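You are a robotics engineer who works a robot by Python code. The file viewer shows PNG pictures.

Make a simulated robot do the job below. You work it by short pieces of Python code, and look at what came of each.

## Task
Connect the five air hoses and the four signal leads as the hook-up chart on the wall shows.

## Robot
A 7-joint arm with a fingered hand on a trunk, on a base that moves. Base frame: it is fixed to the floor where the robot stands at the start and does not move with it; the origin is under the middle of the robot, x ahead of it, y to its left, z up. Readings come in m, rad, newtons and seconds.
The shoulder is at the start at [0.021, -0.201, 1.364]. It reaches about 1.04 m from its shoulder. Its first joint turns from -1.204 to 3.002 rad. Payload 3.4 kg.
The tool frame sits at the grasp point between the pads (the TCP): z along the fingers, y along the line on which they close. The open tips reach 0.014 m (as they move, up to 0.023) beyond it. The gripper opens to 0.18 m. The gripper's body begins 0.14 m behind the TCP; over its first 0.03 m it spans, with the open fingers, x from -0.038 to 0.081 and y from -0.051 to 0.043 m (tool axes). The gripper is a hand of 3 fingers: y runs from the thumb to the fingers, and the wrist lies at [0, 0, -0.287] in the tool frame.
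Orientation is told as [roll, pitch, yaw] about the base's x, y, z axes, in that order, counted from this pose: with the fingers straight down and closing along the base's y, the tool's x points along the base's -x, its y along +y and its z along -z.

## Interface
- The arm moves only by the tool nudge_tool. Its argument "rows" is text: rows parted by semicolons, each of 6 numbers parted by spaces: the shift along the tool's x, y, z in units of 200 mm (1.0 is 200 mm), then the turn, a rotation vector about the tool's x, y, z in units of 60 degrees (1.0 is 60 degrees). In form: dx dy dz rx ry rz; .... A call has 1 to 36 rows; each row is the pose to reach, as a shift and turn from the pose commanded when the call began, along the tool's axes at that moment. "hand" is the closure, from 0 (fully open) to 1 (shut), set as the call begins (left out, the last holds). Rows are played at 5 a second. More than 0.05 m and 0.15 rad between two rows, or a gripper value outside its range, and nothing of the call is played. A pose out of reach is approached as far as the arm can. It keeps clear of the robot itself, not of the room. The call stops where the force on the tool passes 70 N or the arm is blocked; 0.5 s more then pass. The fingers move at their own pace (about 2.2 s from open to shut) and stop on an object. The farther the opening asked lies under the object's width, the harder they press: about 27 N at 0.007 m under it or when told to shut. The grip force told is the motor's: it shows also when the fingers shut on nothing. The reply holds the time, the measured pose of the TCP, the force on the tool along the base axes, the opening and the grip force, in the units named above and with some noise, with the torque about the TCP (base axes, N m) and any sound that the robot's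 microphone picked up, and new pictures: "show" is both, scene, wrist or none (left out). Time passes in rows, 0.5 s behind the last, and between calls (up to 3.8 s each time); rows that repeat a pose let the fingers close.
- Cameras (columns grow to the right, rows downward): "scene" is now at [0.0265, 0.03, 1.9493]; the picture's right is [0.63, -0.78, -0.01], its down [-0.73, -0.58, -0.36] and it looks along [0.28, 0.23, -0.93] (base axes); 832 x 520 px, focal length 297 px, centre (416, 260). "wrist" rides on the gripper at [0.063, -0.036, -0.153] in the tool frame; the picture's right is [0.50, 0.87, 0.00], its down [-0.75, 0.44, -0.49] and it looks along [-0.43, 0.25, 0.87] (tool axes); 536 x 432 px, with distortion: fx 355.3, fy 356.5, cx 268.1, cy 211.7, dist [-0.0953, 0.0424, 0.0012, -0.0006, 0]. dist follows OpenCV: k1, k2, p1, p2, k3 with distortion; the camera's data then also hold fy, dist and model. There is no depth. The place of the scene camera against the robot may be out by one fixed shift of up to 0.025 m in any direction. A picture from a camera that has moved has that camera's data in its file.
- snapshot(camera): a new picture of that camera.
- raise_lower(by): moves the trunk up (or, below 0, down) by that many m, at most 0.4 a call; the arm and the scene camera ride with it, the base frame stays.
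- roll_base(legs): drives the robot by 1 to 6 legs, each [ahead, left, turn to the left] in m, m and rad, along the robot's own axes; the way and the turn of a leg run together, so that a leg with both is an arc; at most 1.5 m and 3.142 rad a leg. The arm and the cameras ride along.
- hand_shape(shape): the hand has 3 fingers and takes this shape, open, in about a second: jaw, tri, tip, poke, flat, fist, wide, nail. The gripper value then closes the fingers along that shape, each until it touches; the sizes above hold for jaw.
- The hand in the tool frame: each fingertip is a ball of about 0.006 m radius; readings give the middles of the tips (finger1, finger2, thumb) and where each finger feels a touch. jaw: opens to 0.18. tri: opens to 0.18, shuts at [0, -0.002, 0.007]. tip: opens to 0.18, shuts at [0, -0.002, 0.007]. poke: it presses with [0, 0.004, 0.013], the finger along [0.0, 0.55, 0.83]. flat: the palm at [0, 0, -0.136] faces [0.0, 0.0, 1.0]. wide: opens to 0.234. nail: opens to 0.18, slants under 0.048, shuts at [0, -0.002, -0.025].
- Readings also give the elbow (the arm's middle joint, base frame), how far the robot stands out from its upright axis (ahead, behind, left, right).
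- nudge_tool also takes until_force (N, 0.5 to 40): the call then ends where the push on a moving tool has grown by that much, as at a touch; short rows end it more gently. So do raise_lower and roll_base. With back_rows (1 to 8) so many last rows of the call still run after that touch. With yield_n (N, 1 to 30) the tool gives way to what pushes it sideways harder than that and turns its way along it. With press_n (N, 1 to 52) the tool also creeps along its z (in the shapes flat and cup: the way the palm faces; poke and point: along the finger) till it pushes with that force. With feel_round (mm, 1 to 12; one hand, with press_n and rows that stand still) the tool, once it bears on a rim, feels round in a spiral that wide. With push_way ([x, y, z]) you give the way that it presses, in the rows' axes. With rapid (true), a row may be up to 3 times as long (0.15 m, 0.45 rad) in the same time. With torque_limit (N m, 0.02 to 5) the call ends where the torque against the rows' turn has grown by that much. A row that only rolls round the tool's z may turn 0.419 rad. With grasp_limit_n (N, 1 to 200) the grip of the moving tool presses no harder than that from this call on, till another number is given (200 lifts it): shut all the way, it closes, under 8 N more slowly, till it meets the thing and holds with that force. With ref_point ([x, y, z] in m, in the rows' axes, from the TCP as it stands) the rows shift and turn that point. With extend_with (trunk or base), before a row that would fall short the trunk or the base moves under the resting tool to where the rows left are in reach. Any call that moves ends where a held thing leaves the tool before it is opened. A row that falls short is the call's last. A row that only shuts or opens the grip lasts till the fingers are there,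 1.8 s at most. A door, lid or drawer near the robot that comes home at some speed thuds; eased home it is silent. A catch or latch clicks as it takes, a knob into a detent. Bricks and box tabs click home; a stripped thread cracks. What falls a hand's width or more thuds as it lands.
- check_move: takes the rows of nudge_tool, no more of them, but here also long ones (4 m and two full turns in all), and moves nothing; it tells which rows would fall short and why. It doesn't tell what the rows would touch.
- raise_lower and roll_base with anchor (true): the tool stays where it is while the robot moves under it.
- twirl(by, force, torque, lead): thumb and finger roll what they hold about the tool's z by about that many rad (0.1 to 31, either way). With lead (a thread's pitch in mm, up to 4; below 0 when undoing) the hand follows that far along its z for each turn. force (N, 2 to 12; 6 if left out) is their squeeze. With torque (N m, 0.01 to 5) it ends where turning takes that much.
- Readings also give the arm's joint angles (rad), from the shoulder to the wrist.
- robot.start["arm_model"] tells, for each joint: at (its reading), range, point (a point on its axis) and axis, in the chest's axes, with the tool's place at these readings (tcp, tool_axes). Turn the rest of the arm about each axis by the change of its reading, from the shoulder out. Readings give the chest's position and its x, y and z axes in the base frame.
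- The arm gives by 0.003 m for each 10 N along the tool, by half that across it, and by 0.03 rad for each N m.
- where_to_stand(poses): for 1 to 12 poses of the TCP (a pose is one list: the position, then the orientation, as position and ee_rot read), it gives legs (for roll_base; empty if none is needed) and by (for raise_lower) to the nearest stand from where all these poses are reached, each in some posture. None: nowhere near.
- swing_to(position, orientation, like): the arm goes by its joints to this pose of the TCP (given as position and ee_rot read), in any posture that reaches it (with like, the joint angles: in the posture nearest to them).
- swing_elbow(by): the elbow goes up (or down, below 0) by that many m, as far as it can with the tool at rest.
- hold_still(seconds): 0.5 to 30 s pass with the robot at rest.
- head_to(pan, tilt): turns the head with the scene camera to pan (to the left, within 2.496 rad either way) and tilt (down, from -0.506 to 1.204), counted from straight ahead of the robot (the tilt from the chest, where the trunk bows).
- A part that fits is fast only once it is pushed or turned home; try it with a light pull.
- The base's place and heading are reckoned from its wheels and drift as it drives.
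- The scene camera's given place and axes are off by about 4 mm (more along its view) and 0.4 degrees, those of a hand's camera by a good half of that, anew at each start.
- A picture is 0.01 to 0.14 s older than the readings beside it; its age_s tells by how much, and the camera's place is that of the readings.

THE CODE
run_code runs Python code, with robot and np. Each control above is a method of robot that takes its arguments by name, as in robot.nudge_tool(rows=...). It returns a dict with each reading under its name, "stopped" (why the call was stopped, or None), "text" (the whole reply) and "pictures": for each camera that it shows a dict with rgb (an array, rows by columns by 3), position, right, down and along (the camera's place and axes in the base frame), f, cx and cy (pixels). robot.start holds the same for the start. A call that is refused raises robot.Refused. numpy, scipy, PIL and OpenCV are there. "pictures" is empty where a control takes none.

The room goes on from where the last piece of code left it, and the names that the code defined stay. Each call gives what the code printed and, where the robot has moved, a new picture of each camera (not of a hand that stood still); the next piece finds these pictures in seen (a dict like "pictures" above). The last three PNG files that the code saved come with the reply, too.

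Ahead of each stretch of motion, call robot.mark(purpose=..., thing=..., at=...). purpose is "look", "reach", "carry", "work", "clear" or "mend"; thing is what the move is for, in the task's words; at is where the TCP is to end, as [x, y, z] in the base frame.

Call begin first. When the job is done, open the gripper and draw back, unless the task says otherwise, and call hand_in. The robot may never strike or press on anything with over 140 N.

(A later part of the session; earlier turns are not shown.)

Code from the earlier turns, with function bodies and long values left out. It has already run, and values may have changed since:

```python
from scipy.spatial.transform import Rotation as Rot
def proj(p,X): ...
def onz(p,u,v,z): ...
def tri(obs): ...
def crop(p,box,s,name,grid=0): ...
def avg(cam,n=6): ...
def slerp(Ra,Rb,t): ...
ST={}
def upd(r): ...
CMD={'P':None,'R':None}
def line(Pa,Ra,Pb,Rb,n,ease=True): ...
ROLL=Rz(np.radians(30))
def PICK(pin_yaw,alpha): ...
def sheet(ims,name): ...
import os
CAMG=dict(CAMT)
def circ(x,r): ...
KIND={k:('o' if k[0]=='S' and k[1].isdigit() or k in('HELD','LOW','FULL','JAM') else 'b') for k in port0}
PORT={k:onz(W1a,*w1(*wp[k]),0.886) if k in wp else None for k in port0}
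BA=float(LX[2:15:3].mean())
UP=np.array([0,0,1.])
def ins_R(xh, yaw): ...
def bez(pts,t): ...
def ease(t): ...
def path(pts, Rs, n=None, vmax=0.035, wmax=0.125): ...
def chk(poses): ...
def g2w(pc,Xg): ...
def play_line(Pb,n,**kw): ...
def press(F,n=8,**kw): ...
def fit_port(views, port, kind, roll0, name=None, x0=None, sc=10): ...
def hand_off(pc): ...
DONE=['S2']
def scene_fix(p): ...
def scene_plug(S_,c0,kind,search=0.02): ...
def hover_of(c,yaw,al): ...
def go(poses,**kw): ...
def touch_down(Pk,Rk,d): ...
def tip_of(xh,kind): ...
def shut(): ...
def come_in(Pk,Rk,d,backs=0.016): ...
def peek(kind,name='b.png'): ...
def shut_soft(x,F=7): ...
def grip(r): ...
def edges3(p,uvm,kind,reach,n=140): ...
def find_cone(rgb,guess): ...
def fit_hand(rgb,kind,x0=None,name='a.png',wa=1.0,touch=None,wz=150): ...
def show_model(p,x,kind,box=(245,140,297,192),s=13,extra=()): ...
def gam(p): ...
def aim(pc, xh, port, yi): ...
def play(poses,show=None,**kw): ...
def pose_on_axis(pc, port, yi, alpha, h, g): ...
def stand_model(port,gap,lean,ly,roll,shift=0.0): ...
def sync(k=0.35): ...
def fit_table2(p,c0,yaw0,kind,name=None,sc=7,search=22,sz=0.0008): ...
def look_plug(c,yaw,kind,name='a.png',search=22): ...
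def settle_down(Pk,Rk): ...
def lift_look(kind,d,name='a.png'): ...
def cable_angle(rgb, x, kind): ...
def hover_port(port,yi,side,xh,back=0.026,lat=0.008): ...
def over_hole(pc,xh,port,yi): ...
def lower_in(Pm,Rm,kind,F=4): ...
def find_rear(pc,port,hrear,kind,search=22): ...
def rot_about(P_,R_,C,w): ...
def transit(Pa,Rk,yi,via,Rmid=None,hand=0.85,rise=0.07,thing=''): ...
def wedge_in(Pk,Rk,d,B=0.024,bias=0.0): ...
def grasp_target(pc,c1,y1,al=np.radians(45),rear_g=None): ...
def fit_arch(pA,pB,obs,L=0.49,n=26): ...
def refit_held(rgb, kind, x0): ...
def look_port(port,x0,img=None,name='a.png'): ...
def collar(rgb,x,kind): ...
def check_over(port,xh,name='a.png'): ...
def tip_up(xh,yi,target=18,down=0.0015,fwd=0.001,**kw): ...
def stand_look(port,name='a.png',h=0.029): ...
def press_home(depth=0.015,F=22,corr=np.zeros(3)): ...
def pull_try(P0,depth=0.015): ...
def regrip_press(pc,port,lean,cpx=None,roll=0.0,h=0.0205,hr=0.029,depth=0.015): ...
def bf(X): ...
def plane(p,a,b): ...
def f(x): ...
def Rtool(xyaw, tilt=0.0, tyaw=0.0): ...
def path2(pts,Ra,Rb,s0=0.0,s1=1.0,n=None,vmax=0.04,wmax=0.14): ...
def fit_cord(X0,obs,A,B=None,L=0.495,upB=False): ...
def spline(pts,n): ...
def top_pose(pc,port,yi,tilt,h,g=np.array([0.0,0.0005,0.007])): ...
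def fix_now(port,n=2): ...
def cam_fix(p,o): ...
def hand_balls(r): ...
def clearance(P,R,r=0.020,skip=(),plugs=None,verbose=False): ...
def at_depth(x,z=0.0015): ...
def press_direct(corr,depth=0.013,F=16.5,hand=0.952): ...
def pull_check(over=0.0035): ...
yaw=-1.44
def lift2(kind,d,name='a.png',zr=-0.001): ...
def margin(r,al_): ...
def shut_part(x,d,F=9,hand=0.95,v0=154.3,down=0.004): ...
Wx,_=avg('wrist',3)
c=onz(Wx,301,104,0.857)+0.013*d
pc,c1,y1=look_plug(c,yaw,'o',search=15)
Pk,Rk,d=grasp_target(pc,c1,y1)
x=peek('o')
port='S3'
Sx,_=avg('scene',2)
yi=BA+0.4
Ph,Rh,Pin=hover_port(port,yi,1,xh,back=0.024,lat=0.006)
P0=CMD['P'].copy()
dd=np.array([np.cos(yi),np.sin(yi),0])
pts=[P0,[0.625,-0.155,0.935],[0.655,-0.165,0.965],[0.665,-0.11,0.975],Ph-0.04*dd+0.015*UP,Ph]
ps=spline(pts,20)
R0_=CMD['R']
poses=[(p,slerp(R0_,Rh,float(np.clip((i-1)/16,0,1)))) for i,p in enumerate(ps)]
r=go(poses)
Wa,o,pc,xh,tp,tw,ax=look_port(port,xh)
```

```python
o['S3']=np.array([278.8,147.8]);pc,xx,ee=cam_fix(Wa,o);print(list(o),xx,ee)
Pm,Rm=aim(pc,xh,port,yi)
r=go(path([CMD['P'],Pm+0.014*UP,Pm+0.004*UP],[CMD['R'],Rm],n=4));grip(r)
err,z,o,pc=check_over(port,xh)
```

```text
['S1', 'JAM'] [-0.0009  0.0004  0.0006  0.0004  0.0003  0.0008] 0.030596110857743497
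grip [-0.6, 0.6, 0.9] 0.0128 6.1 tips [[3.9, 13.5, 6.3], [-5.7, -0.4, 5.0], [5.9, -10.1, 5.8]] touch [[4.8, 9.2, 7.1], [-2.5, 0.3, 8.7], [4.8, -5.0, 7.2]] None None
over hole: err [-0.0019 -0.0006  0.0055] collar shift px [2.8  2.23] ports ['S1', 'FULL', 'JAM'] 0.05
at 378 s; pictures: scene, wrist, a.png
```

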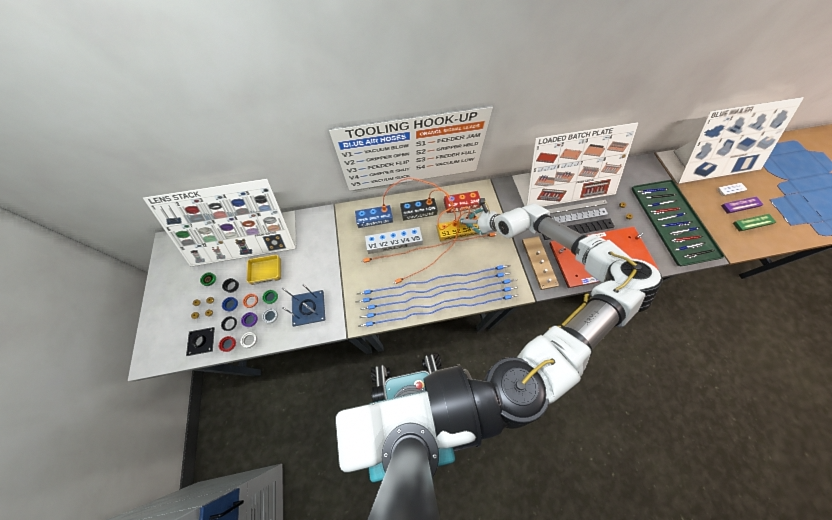

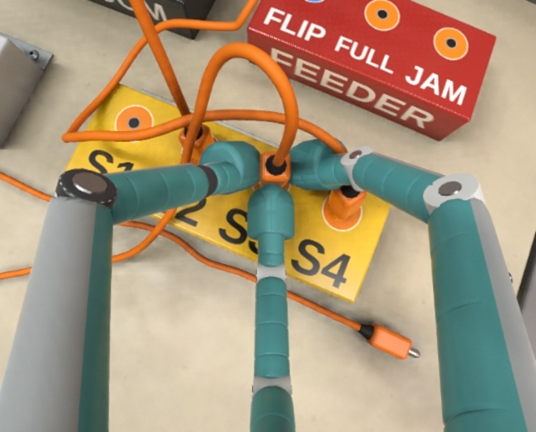

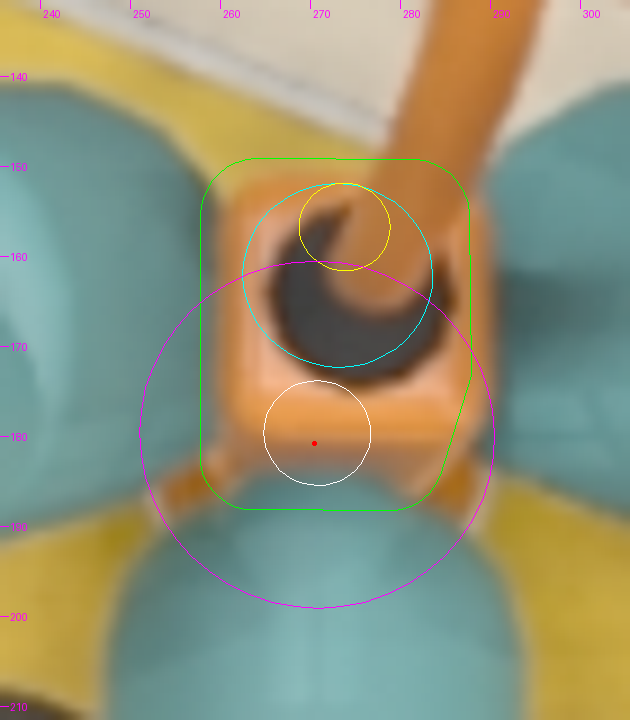

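```python
def pinch_of(r):
    t=np.array(r['fingertips'])@ROLL.T;return (t[0]+t[2])/2
def pivot_update(xh,z,dpin=np.zeros(3),s=0.010):
    # the plug turns about the pinch; z = collar shift in px, dpin = shift of the pinch itself
    dep=(xh[:3]-CAMG['position'])@CAMG['along'];k=dep/355.5
    dy=z[0]*k;dn=-z[1]*k/np.cos(xh[3]-np.radians(22));n=np.array([np.cos(xh[3]),0,np.sin(xh[3])])
    x=xh.copy();x[:3]+=dy*np.array([0,1,0])+dn*n
    x[3]+=(dn-dpin@n)/s;x[4]-=(dy-dpin[1])/s;return x
def draw_port(pc,x,port,name='a.png'):
    tp=tip_of(x,KIND[port]);ring=PORT[port]+np.c_[circ(0,0.0034)[:,1:],np.zeros(48)];big=PORT[port]+np.c_[circ(0,0.0113)[:,1:],np.zeros(48)]
    im=show_model(gam(pc),x,KIND[port],box=(240,135,304,205),s=10,extra=[('hull',proj(pc,ring),(255,255,255)),('hull',proj(pc,big),(255,0,255)),('pts',proj(CAMG,tp),(255,0,0))]);os.remove('t.png')
    if name: im.save(name)
    print(x[:3],np.degrees(x[3:6]).round(1),'tip',g2w(pc,tp)-PORT[port]);return im
xa=pivot_update(xh,z,np.array([-0.0005,0.0007,0]))
xb,tpb,e,n1_,n2_=refit_held(pc['rgb'],'o',xa)
sheet([draw_port(pc,xa,port,None),draw_port(pc,xb,port,None)],'a.png')
```

```text
[ 0.0118  0.0036 -0.0015] [34.4 -4.9 -0.1] tip [-0.0011  0.0007  0.0056]
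[ 0.0119  0.0035 -0.0015] [37.  -2.1 -1. ] tip [-0.0017 -0.0016  0.0056]
at 378 s; pictures: a.png
```

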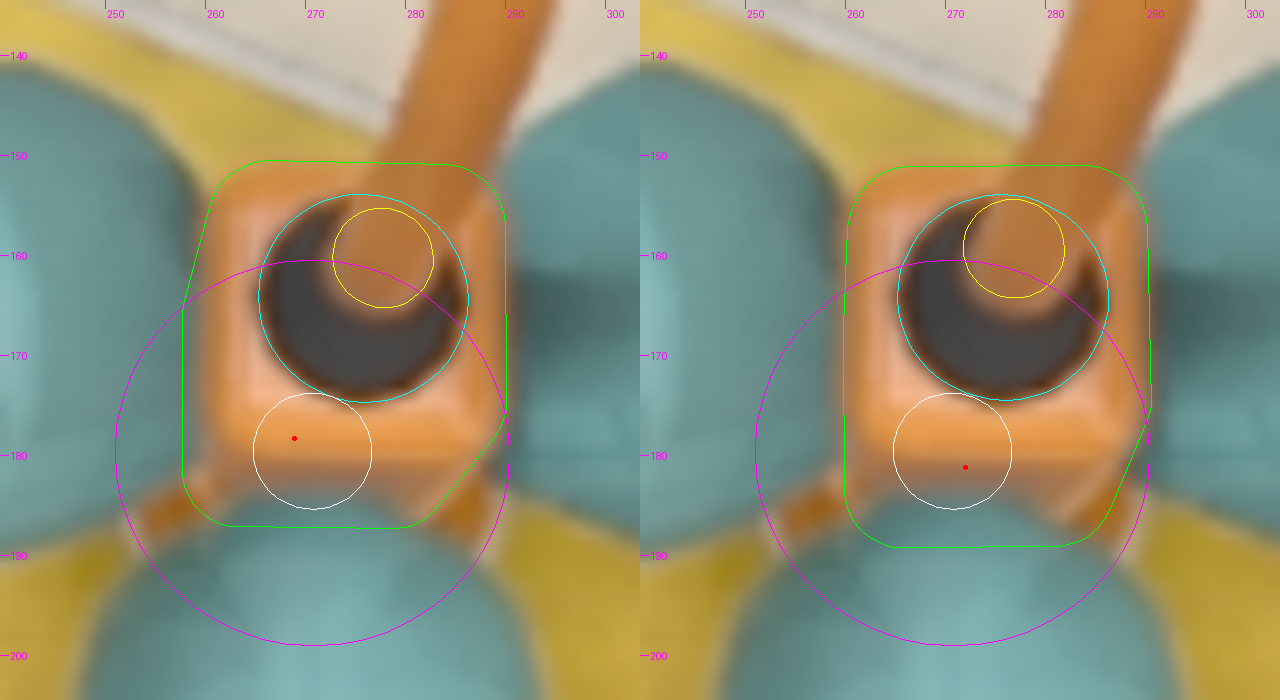

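```python
xh=xa;Pm,Rm=aim(pc,xh,port,yi);print(Pm-CMD['P'],np.degrees(Rot.from_matrix(Rm@CMD['R'].T).magnitude()))
pin0=pinch_of(ST['r'])
r,dep=lower_in(Pm,Rm,'o',2.5)
pc,o=fix_now(port);z=collar(pc['rgb'],xh,'o');print(z,list(o));xa=pivot_update(xh,z,0.6*(pinch_of(r)-pin0));draw_port(pc,xa,port);print('rear',g2w(pc,xa[:3])-PORT[port],'margin',margin(r,xa[3]))
```

```text
[ 0.0017  0.0015 -0.0052] 4.689306997345816
depth 0.0015 lat [-0.0022 -0.0007]
grip [-2.7, -0.4, 0.5] 0.012 9.1 tips [[3.9, 13.5, 6.3], [-5.7, -0.4, 5.0], [4.7, -8.7, 5.8]] touch [[5.3, 8.0, 7.6], [-3.5, 1.0, 9.7], [5.4, -5.2, 6.7]] stopped in row 6: the force on the tool changed by as much as was asked; the commanded pose now lies on the row's line, as far along as the tool got None
[ 1.3621 -0.0283] ['S1', 'JAM']
[ 0.0118  0.0042 -0.0015] [36.2 -6.1 -0.1] tip [-0.0012 -0.0015 -0.0031]
rear [ 0.0001 -0.0015  0.0328] margin 5.6
at 380 s; pictures: scene, wrist, a.png
```

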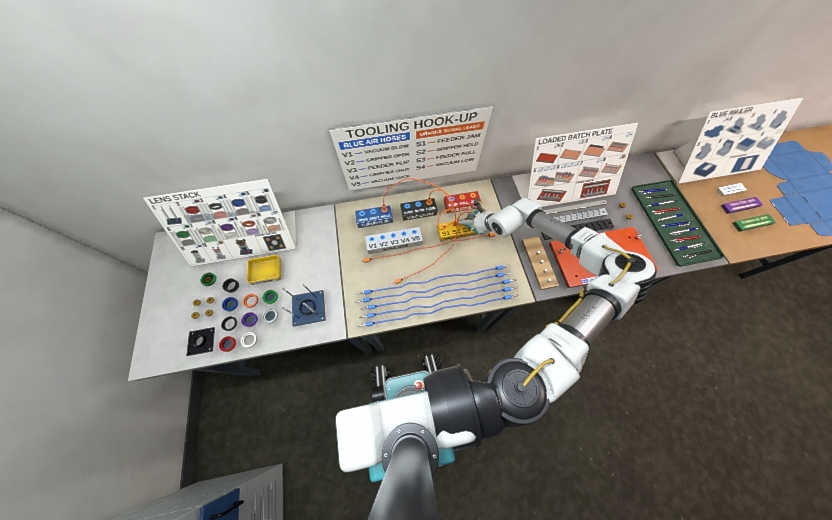

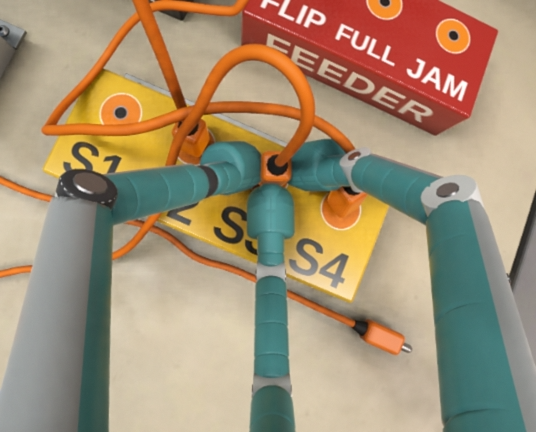

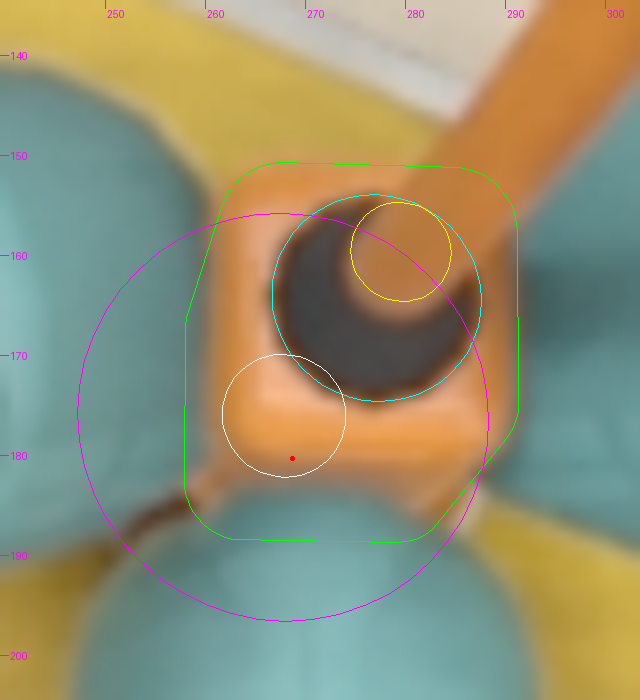

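```python
Pv,Gv=hand_off(pc);print(Pv-PORT[port],ST['P']-PORT[port],CMD['P']-PORT[port])
B,N=hand_balls(0.011);X=Pv+B[:,:3]@Gv.T
for k in ('S2','S4'):
    q=PORT[k];dd_=np.hypot(*(X[:,:2]-q[:2]).T);dz=np.maximum(0,X[:,2]-q[2]-0.03);dist=np.hypot(dd_,dz)-B[:,3];i=np.argmin(dist);print(k,N[i],dist[i],X[i]-q)
crop(gam(pc),(130,30,400,260),5,'a.png',10)
Sx,_=avg('scene',4);crop(gam(Sx),(425,185,505,255),16,'b.png',5)
print(ST['r']['torque'])
```

```text
[-0.0094 -0.0029  0.0246] [-0.0089 -0.0036  0.026 ] [-0.0068 -0.0029  0.026 ]
S2 th thimble 0.01974372358127971 [-0.0085 -0.0296  0.0328]
S4 f1 thimble 0.018218190239829783 [-0.0034  0.0266  0.0421]
[-0.02, -0.03, -0.05]
at 380 s; pictures: a.png, b.png
```

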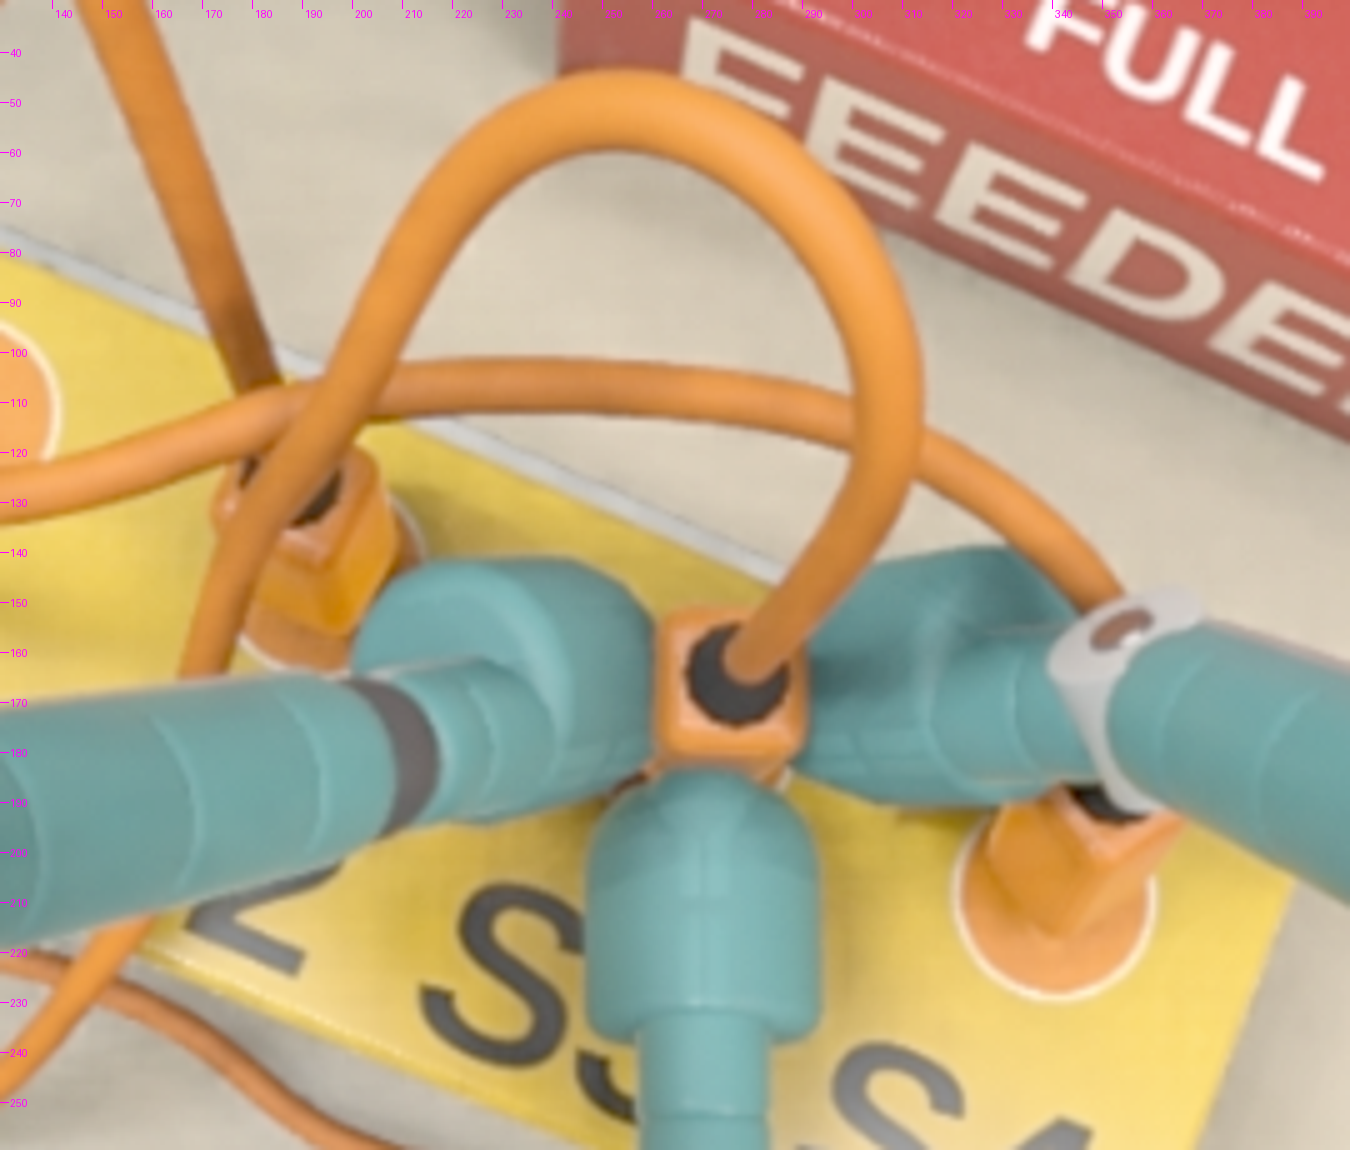

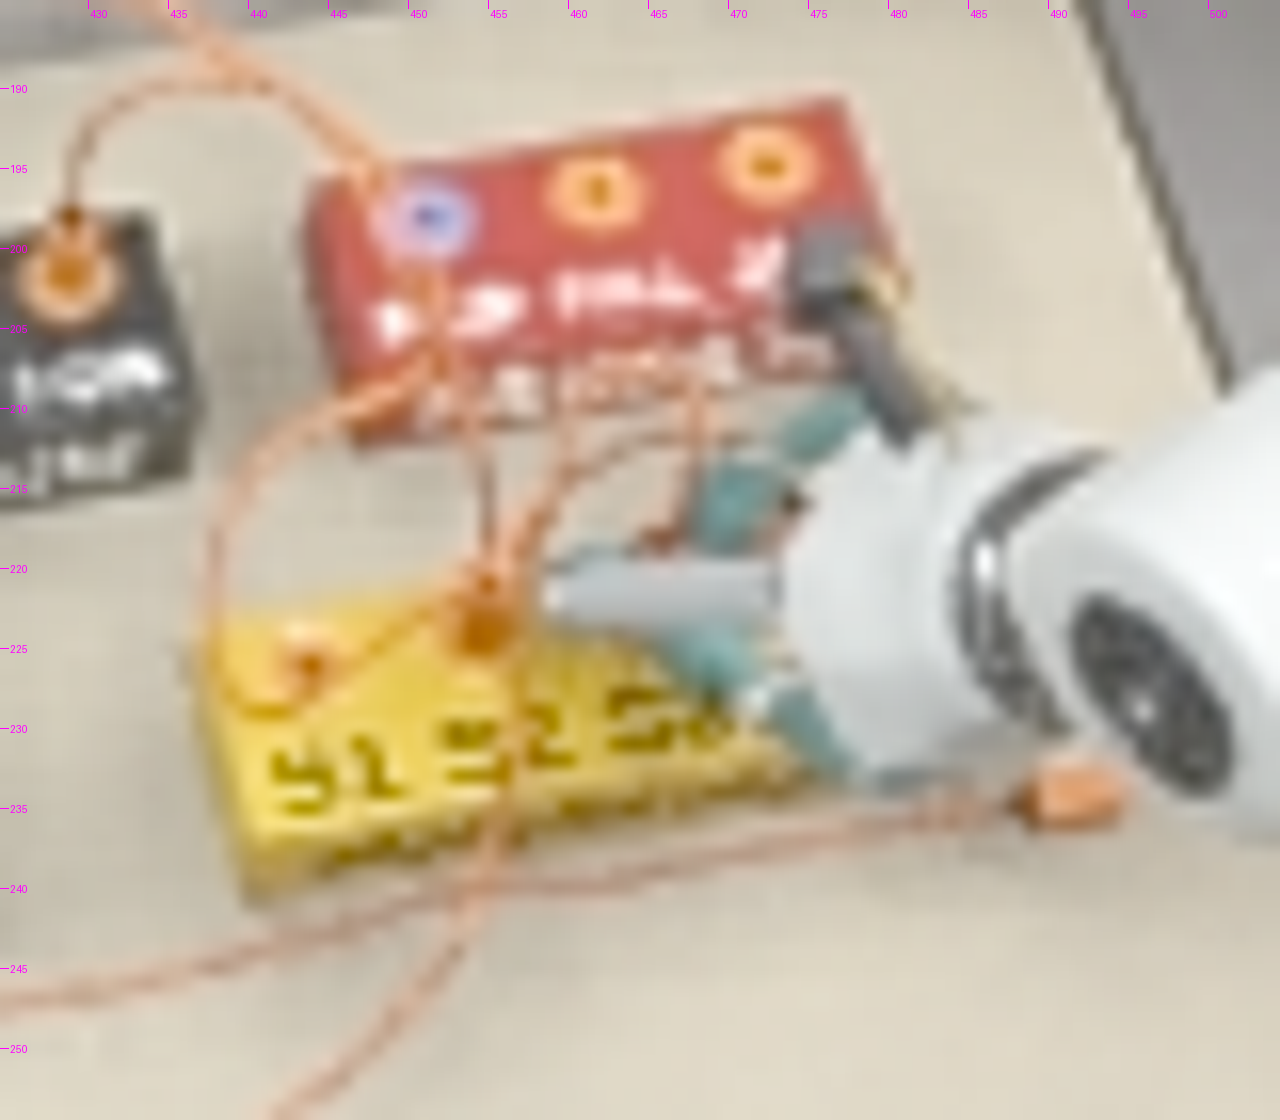

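```python
xh=xa;pin0=pinch_of(ST['r']);P0=CMD['P']+np.array([0.0003,0.0012,0]);R_=CMD['R'];z0=ST['P'][2]
r=play([(P0-h*UP,R_) for h in (0.0,0.002,0.004,0.006,0.008)],until_force=3);grip(r);print('down',z0-ST['P'][2])
if r['stopped']: CMD['P'],CMD['R']=np.r_[P0[:2],ST['P'][2]],R_
pc,o=fix_now(port);z=collar(pc['rgb'],xh,'o');print(z,list(o));xa=pivot_update(xh,z,0.6*(pinch_of(r)-pin0));draw_port(pc,xa,port);print('rear',g2w(pc,xa[:3])-PORT[port],'margin',margin(r,xa[3]))
```

```text
grip [-0.9, -0.5, 1.8] 0.011 7.9 tips [[3.9, 13.5, 6.3], [-5.7, -0.4, 5.0], [5.9, -7.9, 7.5]] touch [[4.3, 9.7, 6.9], [-2.9, 1.2, 8.3], [5.3, -5.0, 7.4]] stopped in row 4: the force on the tool changed by as much as was asked; the commanded pose now lies on the row's line, as far along as the tool got None
down 0.0016999999999999238
[0.5602 1.3102] ['S1', 'JAM']
[ 0.0114  0.0044 -0.0019] [29.2 -6.1 -0.1] tip [ 0.0036  0.0016 -0.0035]
rear [ 0.0009 -0.0006  0.0323] margin 6.2
at 381 s; pictures: scene, wrist, a.png
```

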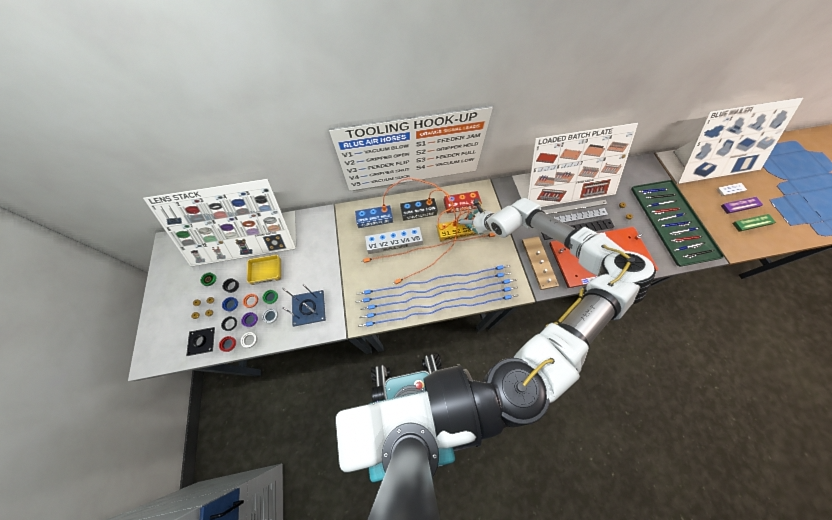

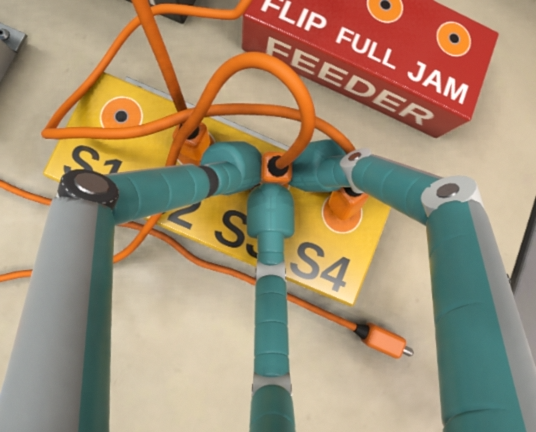

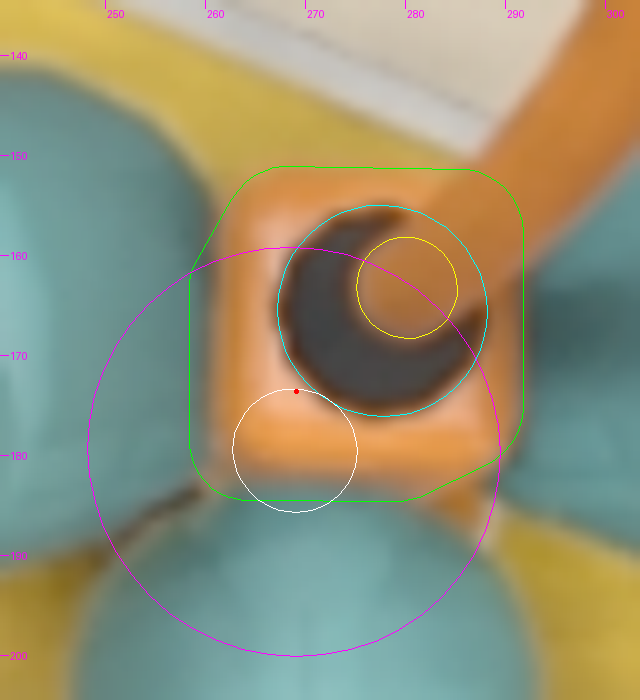

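```python
Sx,_=avg('scene',12);S_=scene_fix(Sx);print(S_['n'])
def dark_c(p,uv,rad=2.2):
    a=p['rgb'].astype(float)[...,0];u0,v0=uv
    for _ in range(4):
        yy,xx=np.mgrid[int(v0)-4:int(v0)+6,int(u0)-4:int(u0)+6];w=np.exp(-((xx-u0)**2+(yy-v0)**2)/(2*1.3**2));pa=a[yy,xx]
        m=np.clip(np.percentile(pa[w>0.15],70)-pa,0,None)*w;u0,v0=(m*xx).sum()/m.sum(),(m*yy).sum()/m.sum()
    return np.array([u0,v0])
u3=dark_c(Sx,(465.7,218));u2=dark_c(Sx,(454.9,220.9));print(u3,u2)
w3=proj(CAMG,xa[:3])[0];lean2,c2,_=find_rear(pc,'S2',0.026,'o',15);print(lean2,c2)
for nm,us,uw in (('S3',u3,w3),('S2',u2,c2)):
    X,e=tri([(S_,*us),(pc,*uw)]);print(nm,X-PORT[nm],e)
crop(gam(Sx),(448,210,478,230),36,'a.png',2)
crop(gam(pc),(245,160,300,200),20,'b.png',5)
```

```text
12
[468.0254 217.0983] [455.2938 222.3413]
[0.0006 0.0005 0.    ] [188. 131.]
S3 [-0.0069 -0.003   0.0566] [0.0026473867516635134, 0.00264738675166339]
S2 [-0.0009 -0.0003  0.0225] [0.002739704623595607, 0.002739704623595723]
at 381 s; pictures: a.png, b.png
```

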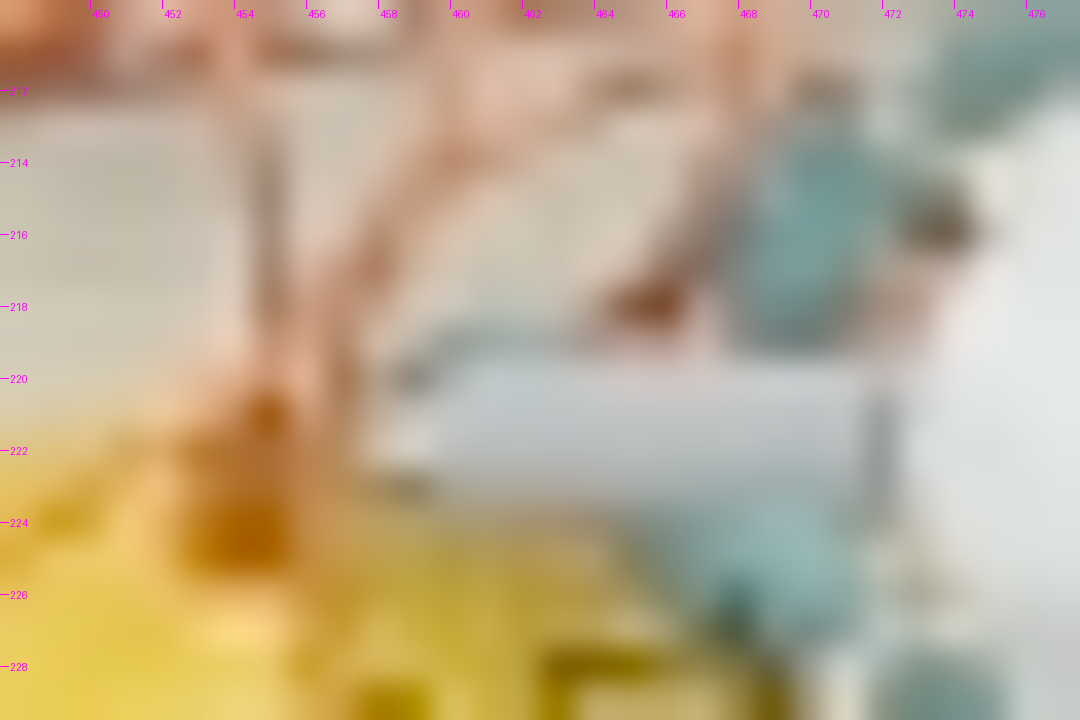

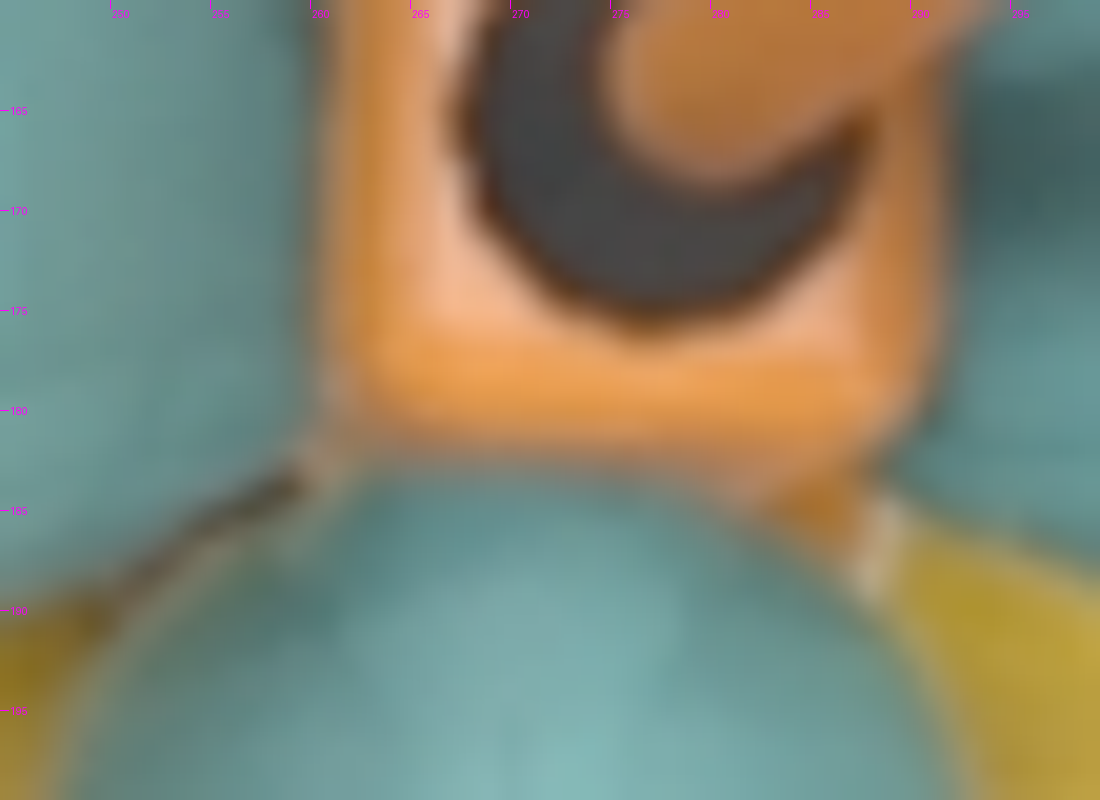

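```python
robot.mark(purpose='work',thing='press the plug home in S3',at=list(ST['P']-0.007*UP))
r,Pp=press_direct(np.array([-0.0003,0.0003,0]))
pc,o=fix_now(port);z=collar(pc['rgb'],xa,'o');print(z);xb=pivot_update(xa,z);draw_port(pc,xb,port);print('rear',g2w(pc,xb[:3])-PORT[port])
```

```text
grip [-5.1, -2.2, 12.9] 0.0118 10.1 tips [[3.9, 13.5, 6.3], [-2.4, 0.7, 2.8], [5.5, -8.5, 6.7]] touch [[4.8, 9.3, 7.1], [0.1, 2.5, 9.1], [5.9, -5.5, 6.4]] None None
sunk [-1.   1.3 -4.8]
[ 0.5804 -6.8558]
[ 0.0141  0.0047 -0.0003] [47.2 -7.6 -0.1] tip [-0.0045 -0.0009 -0.0076]
rear [0.0028 0.0015 0.0275]
at 383 s; pictures: scene, wrist, a.png
```

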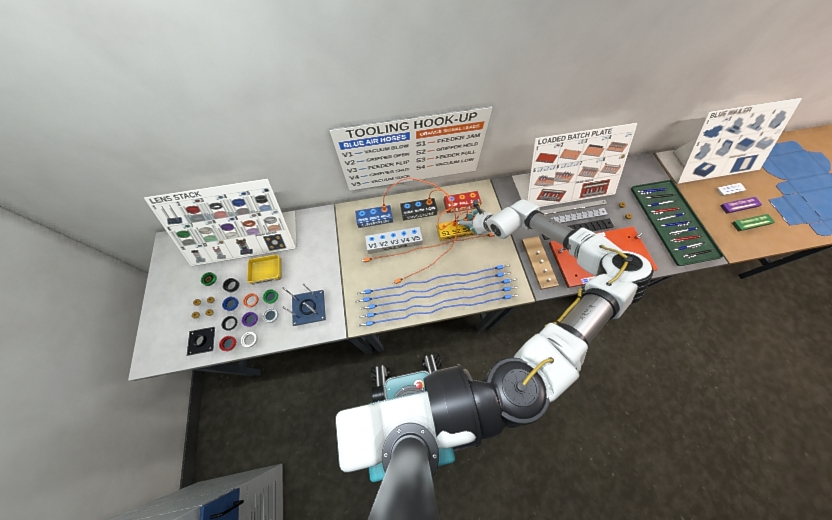

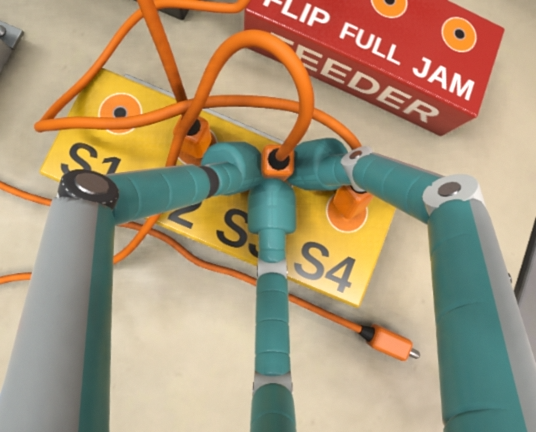

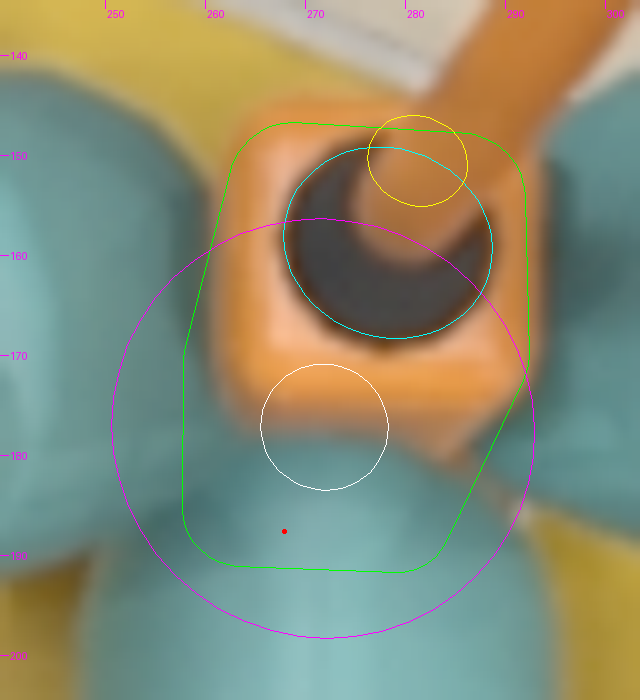

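```python
R_=CMD['R'];Pn=CMD['P']+0.008*UP
robot.mark(purpose='mend',thing='signal lead plug for S3',at=list(Pn+0.004*UP))
r=play([(Pn,R_),(Pn+0.004*UP,R_)],grasp_limit_n=7);grip(r);print('margin',margin(r,0.52))
pc,o=fix_now(port,4);Pv,Gv=hand_off(pc);print(Pv-PORT[port],list(o))
crop(gam(pc),(240,135,310,205),14,'b.png',5)
```

```text
grip [-0.4, -0.7, 0.3] 0.0087 1.3 tips [[2.9, 13.1, 7.6], [-7.5, -0.0, 6.0], [6.5, -9.3, 7.0]] touch [[3.8, 8.8, 7.3], None, [5.3, -4.7, 8.8]] None None
margin None
[-0.008  -0.0001  0.0216] ['S1', 'JAM']
at 387 s; pictures: scene, wrist, b.png
```

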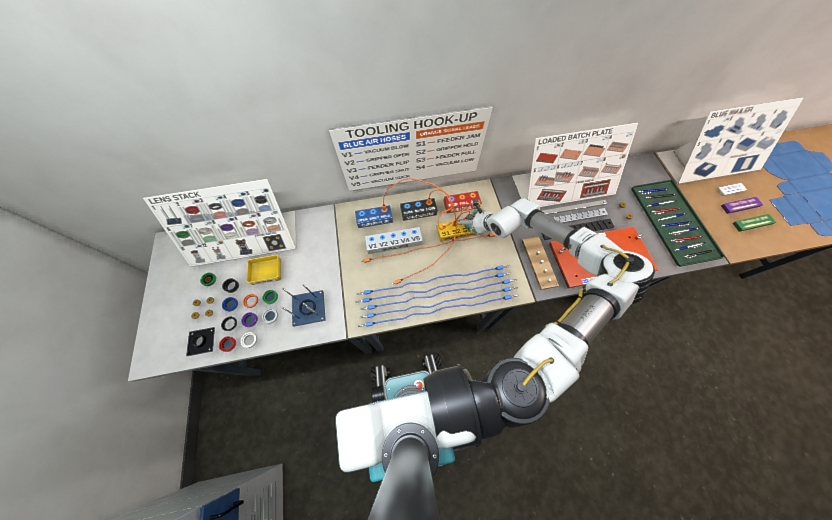

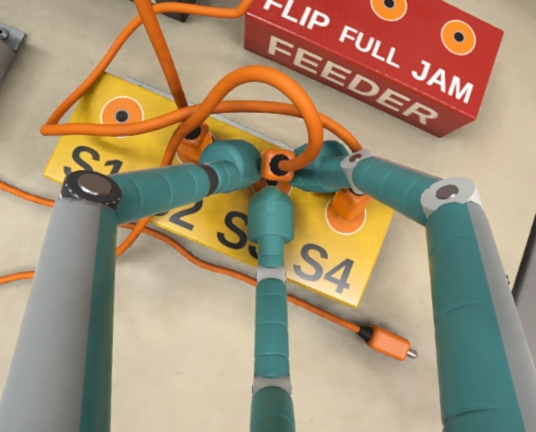

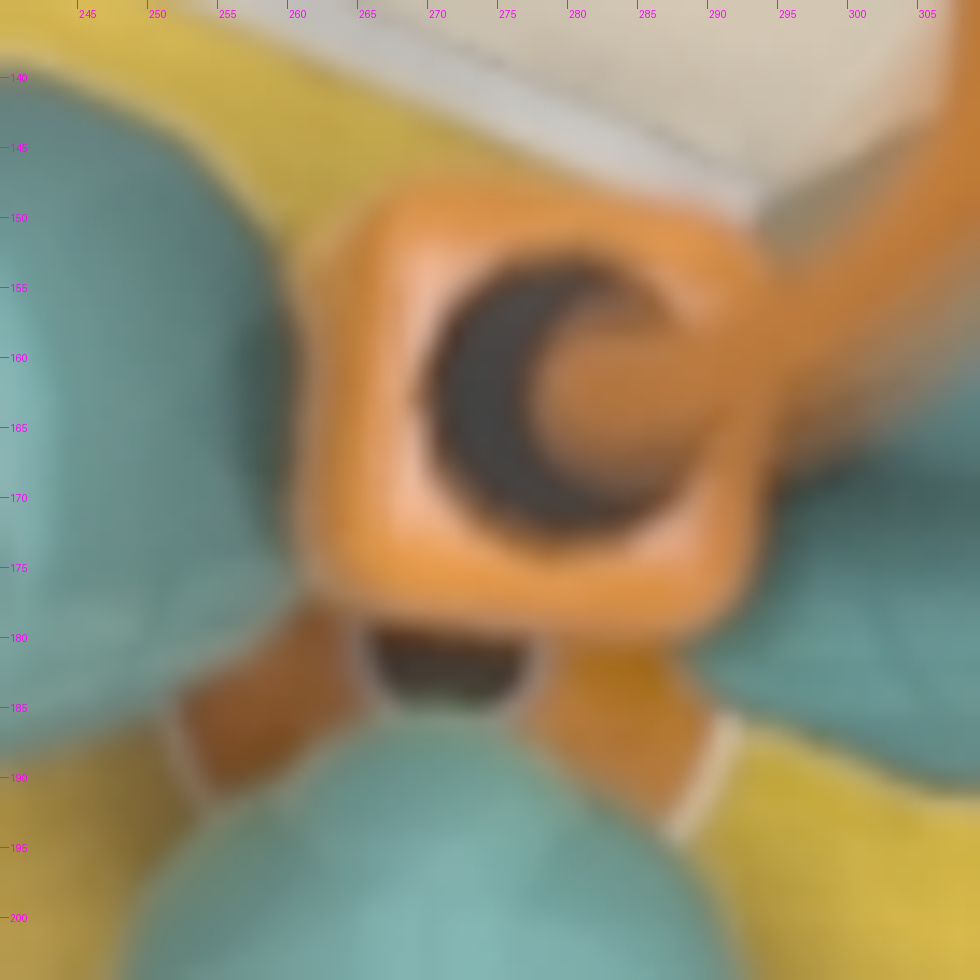

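```python
P0=CMD['P'].copy();R0_=CMD['R'];Rb=PICK(-1.3,np.radians(50))
Pe=np.array([0.605,-0.075,0.880])
pts=[P0,P0-0.02*dd+0.012*UP,P0-0.06*dd+0.022*UP,[0.625,-0.05,0.93],[0.607,-0.07,0.90],Pe]
ps=spline(pts,17);poses=[(p,slerp(R0_,Rb,float(np.clip((i-3)/12,0,1)))) for i,p in enumerate(ps)]
print(max(Rot.from_matrix(b[1]@a[1].T).magnitude() for a,b in zip(poses[:-1],poses[1:])),min(clearance(*p,r=0.0125) for p in poses[2:]))
robot.mark(purpose='mend',thing='lay the signal lead plug down to grip it afresh',at=list(Pe))
r=go(poses);sync();grip(r);print(ST['P'])
Sx,_=avg('scene',2);crop(gam(Sx),(370,170,530,300),8,'b.png',10)
```

```text
0.14568719873083763 (0.0112, 'f1 thimble / S4')
grip [0.3, -0.5, -0.5] 0.0079 0.8 tips [[4.9, 13.0, 7.6], [-9.5, 0.5, 6.6], [5.0, -9.7, 8.4]] touch [[5.7, 8.8, 7.7], None, [5.7, -4.5, 7.6]] None None
[ 0.6033 -0.0746  0.8806]
at 394 s; pictures: scene, wrist, b.png
```

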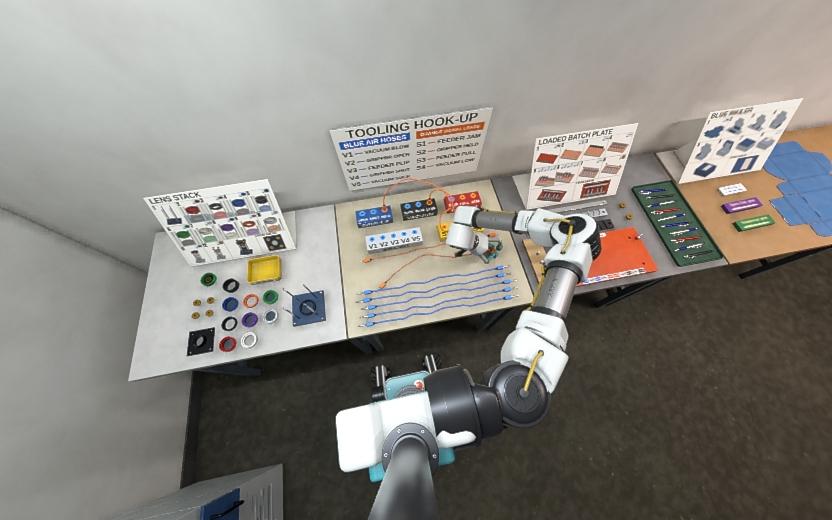

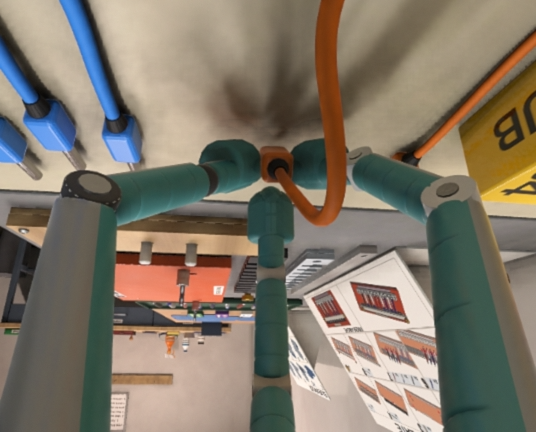

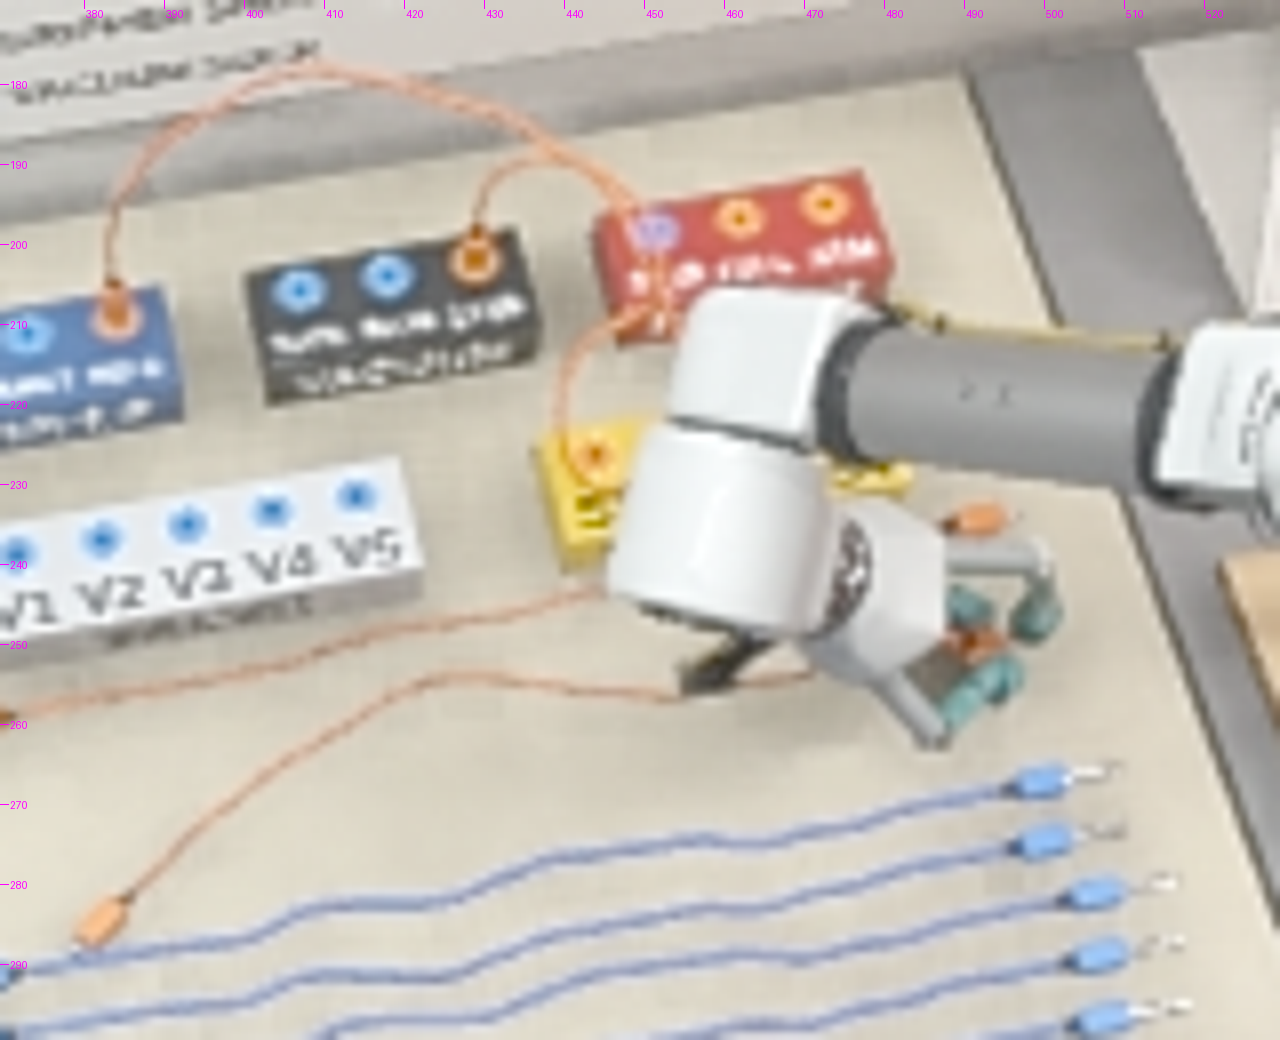

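```python
P0=CMD['P'].copy();R_=CMD['R'];d=np.array([np.cos(-1.4),np.sin(-1.4),0])
Pe=P0+0.055*d;Pe[2]=0.877
r=go(path2([P0,P0+0.03*d+0.004*UP,Pe],R_,PICK(-1.35,np.radians(45)),n=5));grip(r)
R_=CMD['R']
r=play([(Pe,R_),(Pe+0.005*UP,R_),(Pe+0.018*UP-0.004*d,R_),(Pe+0.03*UP-0.008*d,R_)],hand=0.85);sync();grip(r)
```

```text
grip [0.5, -0.8, -0.8] 0.0079 0.7 tips [[4.9, 13.0, 7.6], [-9.5, 0.5, 6.6], [5.0, -9.7, 8.4]] touch [[5.1, 9.3, 7.8], None, [4.8, -5.4, 8.0]] None None
grip [-0.1, 0.4, -0.1] 0.0273 0.0 tips [[9.0, 17.0, 6.9], [-19.3, 0.2, 5.7], [10.0, -17.5, 7.1]] touch [] None None
at 397 s; pictures: scene, wrist
```

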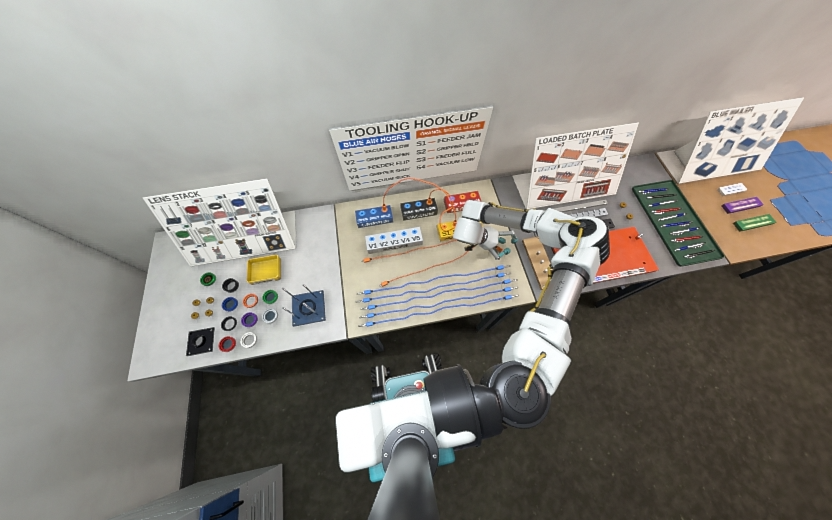

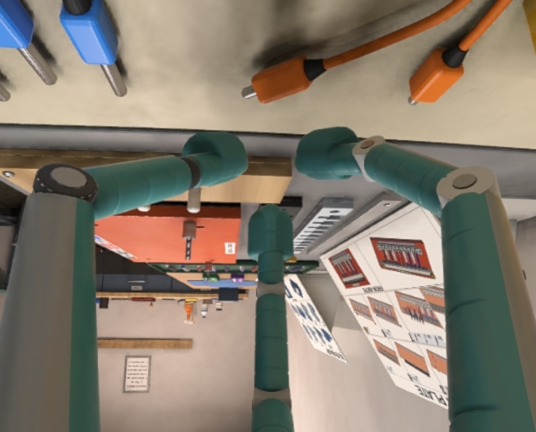

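```python
P0=CMD['P'].copy();R_=CMD['R']
robot.mark(purpose='mend',thing='right plug of the signal lead for S3',at=list(P0+[-0.02,0,0.06]))
r=go(line(P0,R_,P0+[-0.02,0.0,0.06],R_,3));sync()
r=upd(robot.hand_shape(shape='tip'));grip(r);print(r['text'])
r=play([(CMD['P'],CMD['R'])],hand=0.85);grip(r)
```

```text
grip [0.1, -1.0, -0.1] 0.1798 0.0 tips [[48.1, 83.5, 8.2], [-95.4, -0.4, 8.9], [48.2, -83.1, 6.9]] touch [] None None
time: 399.3
position: [0.5933, -0.121, 0.9668]
ee_rot: [0.463, -0.661, -2.038]
force: [0.1, -1.0, -0.1]
torque: [0.0, 0.05, -0.03]
width: 0.1798
gripper_force: 0.0
shape: tip
fingertips: [[0.0834, 0.0483, 0.0082], [-0.0828, 0.0473, 0.0089], [0.0002, -0.0961, 0.0069]]
joint angles: [1.71, 0.949, -2.157, 1.703, -2.162, 1.62, -1.843]
elbow: [0.3674, -0.1531, 1.3693]
trunk travel left (down, up): [-0.462, 0.081]
robot x, y, heading: [0.0379, 0.307, 0.13]
stands out: [0.586, 0.266, 0.258, 0.589]
chest position: [0.0437, 0.2995, 1.3533]
chest axes: [[0.992, 0.1261, -0.0063], [-0.126, 0.992, 0.0051], [0.0069, -0.0043, 1.0]]
head pan, tilt: [-0.199, 1.15]
grip [-0.4, -0.2, -0.3] 0.0263 0.1 tips [[8.7, 15.8, 7.2], [-18.8, 0.6, 8.1], [8.8, -16.2, 7.4]] touch [] None None
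at 402 s; pictures: scene, wrist
```

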